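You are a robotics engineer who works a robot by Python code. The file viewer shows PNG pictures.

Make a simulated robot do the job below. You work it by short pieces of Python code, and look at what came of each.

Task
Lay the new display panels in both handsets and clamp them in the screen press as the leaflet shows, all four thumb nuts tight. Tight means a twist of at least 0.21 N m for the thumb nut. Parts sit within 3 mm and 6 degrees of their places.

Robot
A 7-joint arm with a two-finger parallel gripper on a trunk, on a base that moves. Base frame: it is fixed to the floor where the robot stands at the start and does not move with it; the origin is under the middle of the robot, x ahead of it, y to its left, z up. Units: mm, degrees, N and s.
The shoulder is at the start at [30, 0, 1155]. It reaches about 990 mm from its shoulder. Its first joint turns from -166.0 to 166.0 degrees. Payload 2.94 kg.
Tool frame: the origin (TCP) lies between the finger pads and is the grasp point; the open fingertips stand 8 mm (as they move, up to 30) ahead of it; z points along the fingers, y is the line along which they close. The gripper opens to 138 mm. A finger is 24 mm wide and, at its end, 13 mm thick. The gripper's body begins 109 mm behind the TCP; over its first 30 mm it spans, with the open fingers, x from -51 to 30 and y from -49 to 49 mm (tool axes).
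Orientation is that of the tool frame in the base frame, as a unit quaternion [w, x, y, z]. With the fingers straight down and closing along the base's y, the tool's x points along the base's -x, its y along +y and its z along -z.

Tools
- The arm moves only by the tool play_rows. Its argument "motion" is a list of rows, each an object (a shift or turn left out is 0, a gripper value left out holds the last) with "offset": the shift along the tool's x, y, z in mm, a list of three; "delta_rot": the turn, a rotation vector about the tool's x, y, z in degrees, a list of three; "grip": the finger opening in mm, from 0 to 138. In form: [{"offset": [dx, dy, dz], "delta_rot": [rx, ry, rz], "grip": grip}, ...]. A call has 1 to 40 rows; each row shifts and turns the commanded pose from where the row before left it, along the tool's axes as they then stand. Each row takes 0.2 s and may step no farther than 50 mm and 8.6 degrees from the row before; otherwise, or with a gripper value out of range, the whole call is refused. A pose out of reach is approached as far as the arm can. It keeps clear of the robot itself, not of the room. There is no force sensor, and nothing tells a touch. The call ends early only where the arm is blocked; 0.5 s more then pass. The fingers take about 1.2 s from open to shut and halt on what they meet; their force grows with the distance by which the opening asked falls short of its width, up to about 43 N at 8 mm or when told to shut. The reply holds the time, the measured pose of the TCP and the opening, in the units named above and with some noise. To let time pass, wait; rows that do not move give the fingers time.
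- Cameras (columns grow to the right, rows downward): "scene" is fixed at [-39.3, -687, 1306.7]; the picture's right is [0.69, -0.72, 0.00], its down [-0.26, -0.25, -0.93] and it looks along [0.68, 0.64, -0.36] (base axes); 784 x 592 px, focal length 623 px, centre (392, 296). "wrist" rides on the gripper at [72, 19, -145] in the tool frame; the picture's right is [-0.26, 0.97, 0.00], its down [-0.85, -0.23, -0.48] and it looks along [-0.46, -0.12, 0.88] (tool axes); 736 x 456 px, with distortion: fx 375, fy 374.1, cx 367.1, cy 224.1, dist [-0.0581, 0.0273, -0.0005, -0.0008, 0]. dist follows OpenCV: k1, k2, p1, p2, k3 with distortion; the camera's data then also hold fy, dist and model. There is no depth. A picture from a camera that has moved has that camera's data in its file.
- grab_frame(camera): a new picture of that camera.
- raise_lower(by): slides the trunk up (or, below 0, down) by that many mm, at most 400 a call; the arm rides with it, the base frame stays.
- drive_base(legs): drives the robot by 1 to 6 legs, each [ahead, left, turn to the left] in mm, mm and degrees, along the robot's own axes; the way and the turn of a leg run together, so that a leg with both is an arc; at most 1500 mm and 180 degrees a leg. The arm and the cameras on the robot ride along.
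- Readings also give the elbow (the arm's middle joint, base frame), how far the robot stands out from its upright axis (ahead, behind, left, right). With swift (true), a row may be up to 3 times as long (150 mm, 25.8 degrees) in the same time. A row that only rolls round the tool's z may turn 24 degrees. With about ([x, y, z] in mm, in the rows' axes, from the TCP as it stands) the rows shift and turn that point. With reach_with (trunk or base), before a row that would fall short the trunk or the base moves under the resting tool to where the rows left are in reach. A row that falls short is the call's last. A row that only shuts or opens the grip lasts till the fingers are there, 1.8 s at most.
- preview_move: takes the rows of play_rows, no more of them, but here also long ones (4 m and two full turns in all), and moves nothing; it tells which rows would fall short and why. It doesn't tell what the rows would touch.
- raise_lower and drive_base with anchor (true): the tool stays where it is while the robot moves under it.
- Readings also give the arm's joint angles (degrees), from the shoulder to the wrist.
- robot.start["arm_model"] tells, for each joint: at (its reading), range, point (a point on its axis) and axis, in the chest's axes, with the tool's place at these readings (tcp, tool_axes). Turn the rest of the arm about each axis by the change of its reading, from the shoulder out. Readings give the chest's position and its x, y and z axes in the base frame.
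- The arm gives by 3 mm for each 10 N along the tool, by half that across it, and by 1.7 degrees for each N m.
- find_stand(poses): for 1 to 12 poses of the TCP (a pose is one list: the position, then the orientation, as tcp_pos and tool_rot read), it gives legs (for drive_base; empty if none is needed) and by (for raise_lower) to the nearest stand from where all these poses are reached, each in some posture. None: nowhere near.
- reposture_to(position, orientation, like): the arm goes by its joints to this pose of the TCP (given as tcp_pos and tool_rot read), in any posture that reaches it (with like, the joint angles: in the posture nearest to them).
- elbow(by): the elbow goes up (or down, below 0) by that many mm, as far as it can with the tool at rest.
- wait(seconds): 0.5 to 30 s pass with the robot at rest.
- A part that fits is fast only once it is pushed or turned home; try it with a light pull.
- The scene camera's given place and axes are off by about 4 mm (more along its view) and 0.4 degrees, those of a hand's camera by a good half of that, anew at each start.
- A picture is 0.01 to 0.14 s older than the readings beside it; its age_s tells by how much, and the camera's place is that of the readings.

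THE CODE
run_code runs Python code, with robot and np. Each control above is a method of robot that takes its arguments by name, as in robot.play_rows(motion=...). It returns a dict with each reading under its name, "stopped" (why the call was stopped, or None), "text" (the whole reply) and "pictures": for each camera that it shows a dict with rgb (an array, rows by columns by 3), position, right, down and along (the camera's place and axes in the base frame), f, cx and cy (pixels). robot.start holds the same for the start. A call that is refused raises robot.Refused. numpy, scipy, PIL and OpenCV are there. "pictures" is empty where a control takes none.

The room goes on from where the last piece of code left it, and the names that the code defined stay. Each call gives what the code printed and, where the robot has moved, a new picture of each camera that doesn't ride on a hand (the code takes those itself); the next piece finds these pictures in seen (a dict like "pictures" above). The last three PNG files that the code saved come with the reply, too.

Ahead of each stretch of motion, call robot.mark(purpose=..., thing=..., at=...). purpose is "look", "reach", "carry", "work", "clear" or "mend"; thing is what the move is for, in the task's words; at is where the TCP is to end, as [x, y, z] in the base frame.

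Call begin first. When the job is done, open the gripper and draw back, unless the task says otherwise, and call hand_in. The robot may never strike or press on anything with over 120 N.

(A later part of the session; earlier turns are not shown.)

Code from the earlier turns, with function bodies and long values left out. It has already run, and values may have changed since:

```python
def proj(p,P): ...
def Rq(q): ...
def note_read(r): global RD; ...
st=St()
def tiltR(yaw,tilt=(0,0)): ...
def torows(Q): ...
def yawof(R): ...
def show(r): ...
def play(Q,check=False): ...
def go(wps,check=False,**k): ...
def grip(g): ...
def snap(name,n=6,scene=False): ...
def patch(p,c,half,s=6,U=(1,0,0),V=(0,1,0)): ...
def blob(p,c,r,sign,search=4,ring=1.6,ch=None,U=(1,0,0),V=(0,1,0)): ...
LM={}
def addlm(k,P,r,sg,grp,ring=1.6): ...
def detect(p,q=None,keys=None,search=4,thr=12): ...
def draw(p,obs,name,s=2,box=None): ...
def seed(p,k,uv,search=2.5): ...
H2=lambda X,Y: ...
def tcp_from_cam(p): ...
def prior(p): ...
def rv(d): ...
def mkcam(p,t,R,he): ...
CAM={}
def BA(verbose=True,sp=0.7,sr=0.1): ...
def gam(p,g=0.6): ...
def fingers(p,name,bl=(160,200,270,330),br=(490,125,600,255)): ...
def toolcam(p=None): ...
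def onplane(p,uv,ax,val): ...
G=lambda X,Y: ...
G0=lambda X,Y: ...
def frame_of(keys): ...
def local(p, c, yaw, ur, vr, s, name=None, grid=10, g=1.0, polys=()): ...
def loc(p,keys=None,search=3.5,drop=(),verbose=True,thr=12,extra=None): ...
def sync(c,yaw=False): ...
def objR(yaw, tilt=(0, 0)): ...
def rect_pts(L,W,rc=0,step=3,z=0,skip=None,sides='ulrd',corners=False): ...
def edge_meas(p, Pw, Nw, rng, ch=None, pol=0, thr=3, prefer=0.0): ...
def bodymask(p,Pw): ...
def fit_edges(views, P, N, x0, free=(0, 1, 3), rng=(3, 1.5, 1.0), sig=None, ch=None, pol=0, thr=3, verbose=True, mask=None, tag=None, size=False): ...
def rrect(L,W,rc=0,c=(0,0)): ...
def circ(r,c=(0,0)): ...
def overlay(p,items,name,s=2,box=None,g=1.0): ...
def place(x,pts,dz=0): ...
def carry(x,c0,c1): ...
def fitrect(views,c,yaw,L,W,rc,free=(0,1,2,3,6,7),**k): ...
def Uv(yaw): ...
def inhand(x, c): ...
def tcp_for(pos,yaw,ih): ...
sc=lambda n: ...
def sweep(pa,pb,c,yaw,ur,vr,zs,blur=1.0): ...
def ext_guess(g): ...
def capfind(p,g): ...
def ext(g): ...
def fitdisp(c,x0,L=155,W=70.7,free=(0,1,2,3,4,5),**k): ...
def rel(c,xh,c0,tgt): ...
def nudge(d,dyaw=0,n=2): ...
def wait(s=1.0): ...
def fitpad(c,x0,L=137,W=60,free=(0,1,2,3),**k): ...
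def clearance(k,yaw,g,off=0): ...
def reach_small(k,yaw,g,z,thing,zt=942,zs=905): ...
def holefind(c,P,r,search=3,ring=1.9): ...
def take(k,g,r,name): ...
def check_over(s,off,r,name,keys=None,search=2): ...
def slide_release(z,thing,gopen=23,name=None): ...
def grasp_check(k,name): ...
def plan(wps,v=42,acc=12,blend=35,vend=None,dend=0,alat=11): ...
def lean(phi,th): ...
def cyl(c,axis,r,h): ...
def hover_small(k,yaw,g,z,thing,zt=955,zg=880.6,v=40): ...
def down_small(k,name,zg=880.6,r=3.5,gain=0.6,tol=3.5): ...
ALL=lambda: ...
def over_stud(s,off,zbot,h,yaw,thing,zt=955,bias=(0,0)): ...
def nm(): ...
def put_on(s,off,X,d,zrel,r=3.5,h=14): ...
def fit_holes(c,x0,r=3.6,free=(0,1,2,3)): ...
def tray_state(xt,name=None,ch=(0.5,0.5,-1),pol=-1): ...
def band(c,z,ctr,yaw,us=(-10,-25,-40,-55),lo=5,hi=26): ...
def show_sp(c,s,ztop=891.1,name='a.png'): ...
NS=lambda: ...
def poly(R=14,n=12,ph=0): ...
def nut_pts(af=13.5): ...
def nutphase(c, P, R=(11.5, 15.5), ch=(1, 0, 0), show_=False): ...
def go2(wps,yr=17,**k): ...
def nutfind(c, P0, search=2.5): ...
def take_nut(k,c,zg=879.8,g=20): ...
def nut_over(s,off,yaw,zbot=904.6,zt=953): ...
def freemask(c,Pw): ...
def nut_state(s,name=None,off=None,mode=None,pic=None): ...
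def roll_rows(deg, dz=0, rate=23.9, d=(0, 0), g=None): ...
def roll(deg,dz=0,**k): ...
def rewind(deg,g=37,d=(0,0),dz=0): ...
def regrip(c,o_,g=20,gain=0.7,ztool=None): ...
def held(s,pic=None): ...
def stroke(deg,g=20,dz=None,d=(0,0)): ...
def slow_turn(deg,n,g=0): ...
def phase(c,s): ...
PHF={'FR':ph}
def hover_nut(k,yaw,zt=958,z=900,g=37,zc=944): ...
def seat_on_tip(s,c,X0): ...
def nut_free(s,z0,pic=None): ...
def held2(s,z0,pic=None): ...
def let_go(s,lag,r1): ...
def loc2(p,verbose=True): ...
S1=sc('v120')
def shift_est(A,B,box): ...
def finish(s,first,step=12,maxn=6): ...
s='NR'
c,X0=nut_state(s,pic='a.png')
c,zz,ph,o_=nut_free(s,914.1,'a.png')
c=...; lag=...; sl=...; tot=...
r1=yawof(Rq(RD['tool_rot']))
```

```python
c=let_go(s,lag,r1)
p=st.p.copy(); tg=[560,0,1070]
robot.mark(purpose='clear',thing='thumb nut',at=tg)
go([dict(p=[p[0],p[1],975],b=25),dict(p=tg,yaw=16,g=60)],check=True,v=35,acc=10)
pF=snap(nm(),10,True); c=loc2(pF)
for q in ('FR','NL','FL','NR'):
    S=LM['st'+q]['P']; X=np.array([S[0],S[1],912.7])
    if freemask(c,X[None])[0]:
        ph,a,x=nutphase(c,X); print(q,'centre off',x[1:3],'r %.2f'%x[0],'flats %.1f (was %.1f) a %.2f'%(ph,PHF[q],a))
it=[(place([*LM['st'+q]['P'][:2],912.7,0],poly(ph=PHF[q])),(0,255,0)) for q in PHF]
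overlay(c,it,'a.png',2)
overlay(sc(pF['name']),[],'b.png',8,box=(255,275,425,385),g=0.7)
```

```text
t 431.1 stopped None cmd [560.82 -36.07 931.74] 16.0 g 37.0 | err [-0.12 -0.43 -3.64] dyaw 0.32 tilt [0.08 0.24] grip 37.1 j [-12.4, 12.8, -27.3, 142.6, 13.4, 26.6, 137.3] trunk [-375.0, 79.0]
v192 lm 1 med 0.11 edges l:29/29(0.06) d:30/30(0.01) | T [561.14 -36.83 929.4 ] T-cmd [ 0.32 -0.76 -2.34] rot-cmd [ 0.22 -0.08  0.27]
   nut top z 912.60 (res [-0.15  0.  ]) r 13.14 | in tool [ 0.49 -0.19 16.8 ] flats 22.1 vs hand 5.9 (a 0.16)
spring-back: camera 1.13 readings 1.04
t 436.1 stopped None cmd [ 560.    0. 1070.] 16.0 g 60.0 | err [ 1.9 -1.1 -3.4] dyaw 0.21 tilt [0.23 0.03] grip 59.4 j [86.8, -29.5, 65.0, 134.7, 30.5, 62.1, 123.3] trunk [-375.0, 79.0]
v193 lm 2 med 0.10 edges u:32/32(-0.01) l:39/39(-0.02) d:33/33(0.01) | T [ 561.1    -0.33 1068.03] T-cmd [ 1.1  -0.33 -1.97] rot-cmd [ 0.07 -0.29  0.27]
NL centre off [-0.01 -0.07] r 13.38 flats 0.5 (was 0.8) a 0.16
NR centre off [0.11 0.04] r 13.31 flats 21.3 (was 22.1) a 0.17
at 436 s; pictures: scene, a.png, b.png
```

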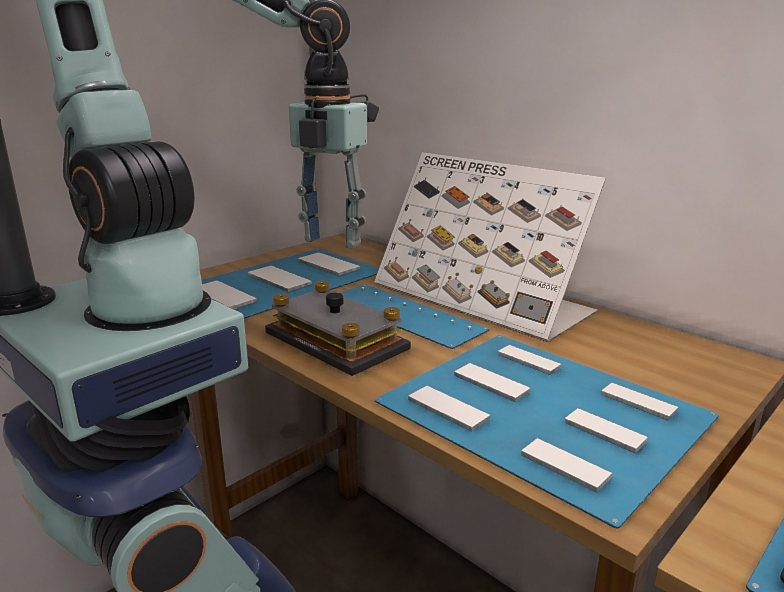

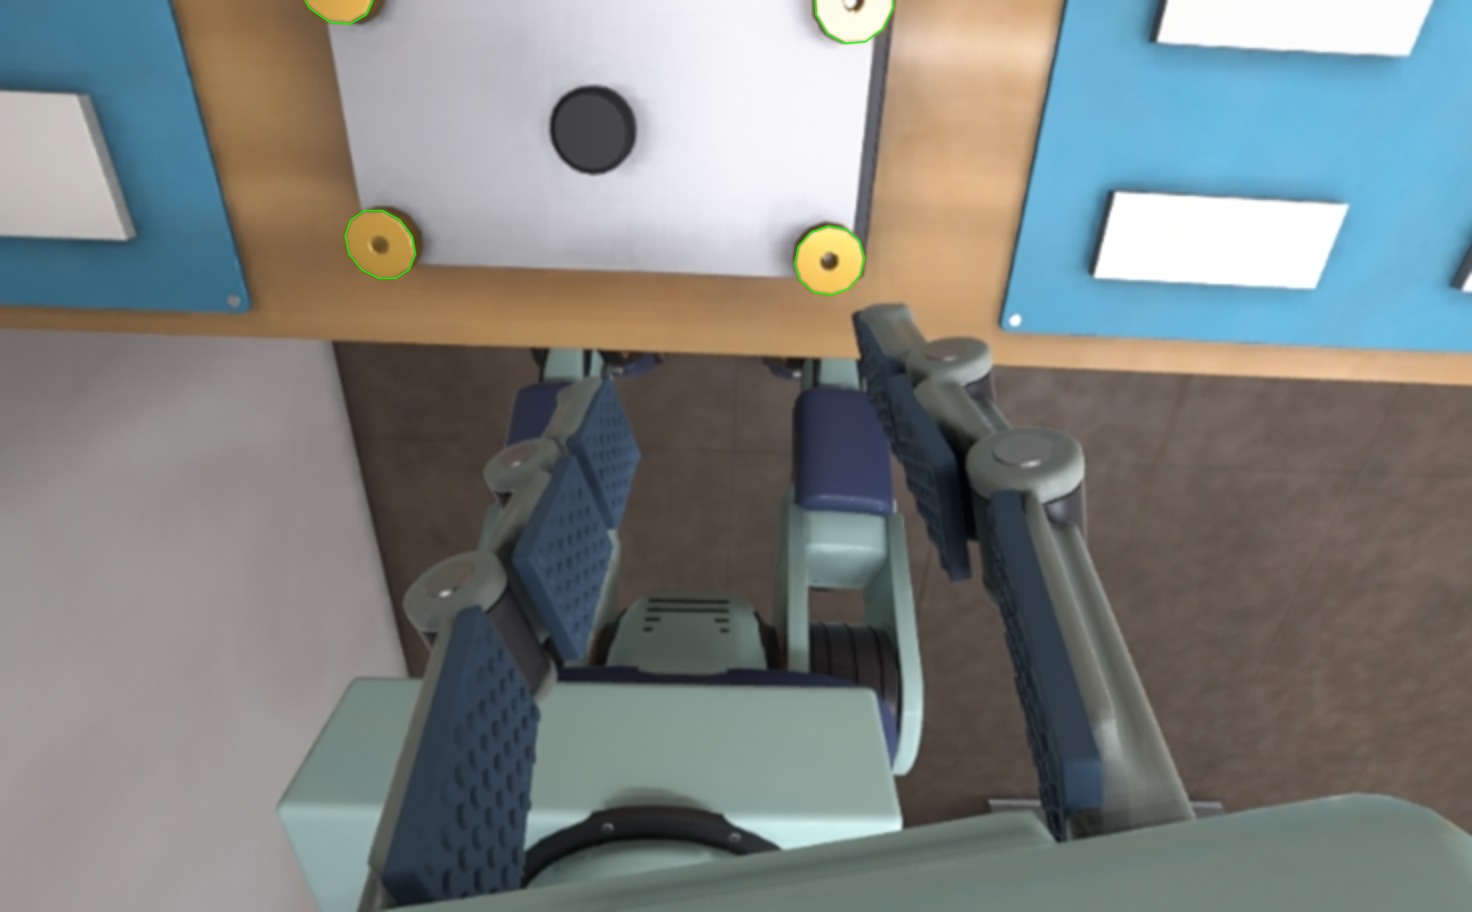

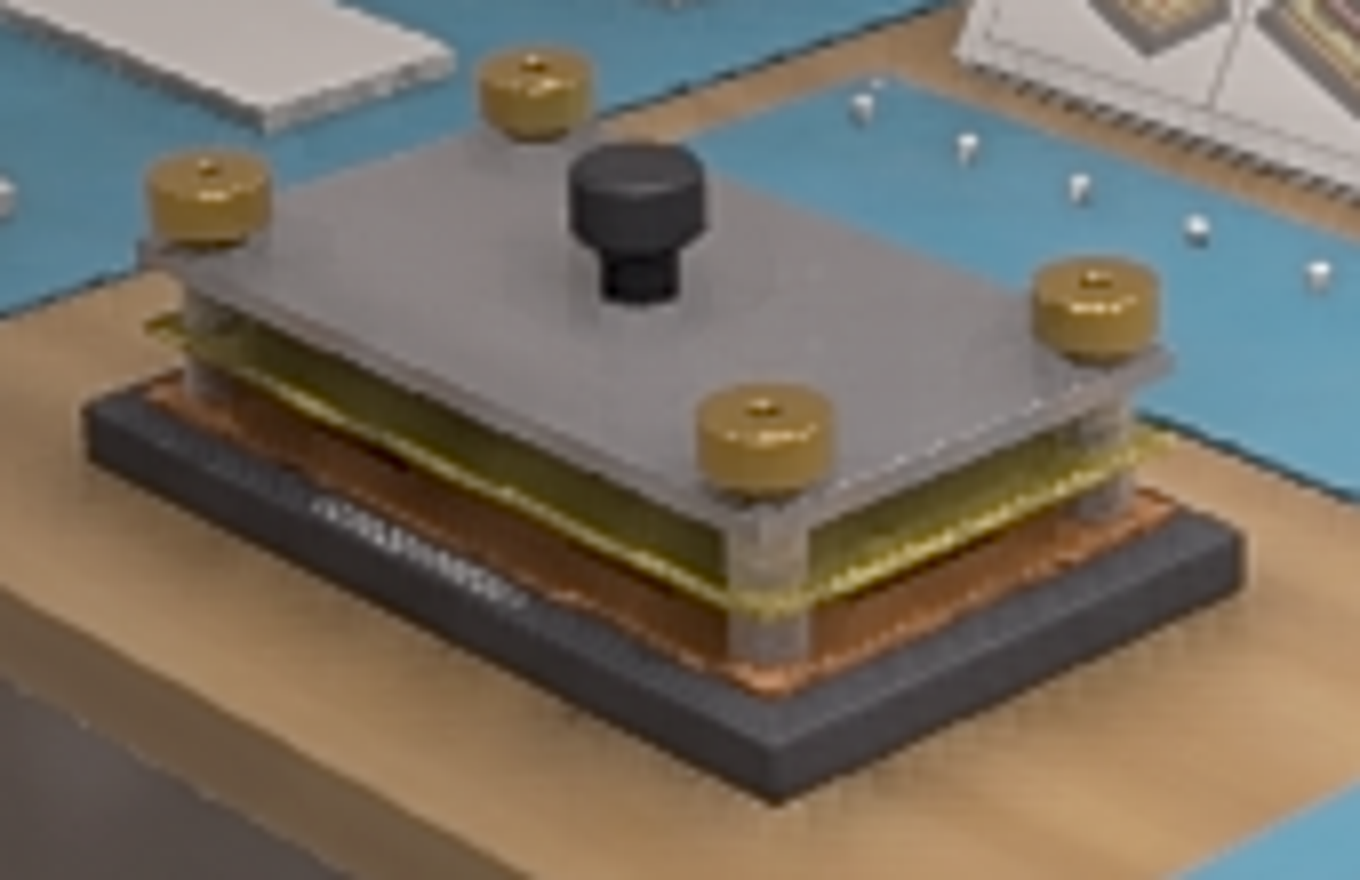

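```python
for v,qs in (('v164',['FR']),('v170',['FR']),('v193',['FR','FL']),('v183',['FR','FL']),('v187',['FR','FL'])):
    cc=CAM[v]
    for q in qs:
        S=LM['st'+q]['P']; X=np.array([S[0],S[1],912.7]); u=proj(cc,X)[0]
        if 0<u[0]<736 and 0<u[1]<456:
            ph,a,x=nutphase(cc,X); print(v,q,u.round(),'flats %.1f (left at %.1f) a %.2f'%(ph,PHF[q],a),x.round(2))
S3=sc(pF['name'])
for n_,box in (('base near corner',(338,358,372,380)),('base left',(260,322,280,345)),('leaflet',(430,160,590,200))):
    print(n_,shift_est(S1,S3,box))
```

```text
v164 FR [657. 300.] flats 6.4 (left at 6.1) a 0.13 [13.54 -0.22 -0.45]
v170 FR [664. 309.] flats 6.4 (left at 6.1) a 0.16 [13.61 -0.26 -0.37]
v183 FR [212.  51.] flats 6.4 (left at 6.1) a 0.18 [13.2  -0.09  0.06]
v183 FL [ 36. 293.] flats 26.2 (left at 24.9) a 0.15 [13.87  0.21  0.73]
v187 FR [206.  52.] flats 6.2 (left at 6.1) a 0.19 [13.19 -0.03  0.07]
v187 FL [ 30. 300.] flats 26.6 (left at 24.9) a 0.11 [13.9   0.24  0.72]
base near corner (array([-0.01,  0.03], dtype=float32), 0.994)
base left (array([0.33, 0.42], dtype=float32), 0.98)
leaflet (array([0., 0.], dtype=float32), 1.0)
at 436 s; pictures: none, as the robot has not moved
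```

Request:
hand_in()

```text
Handed in.
```

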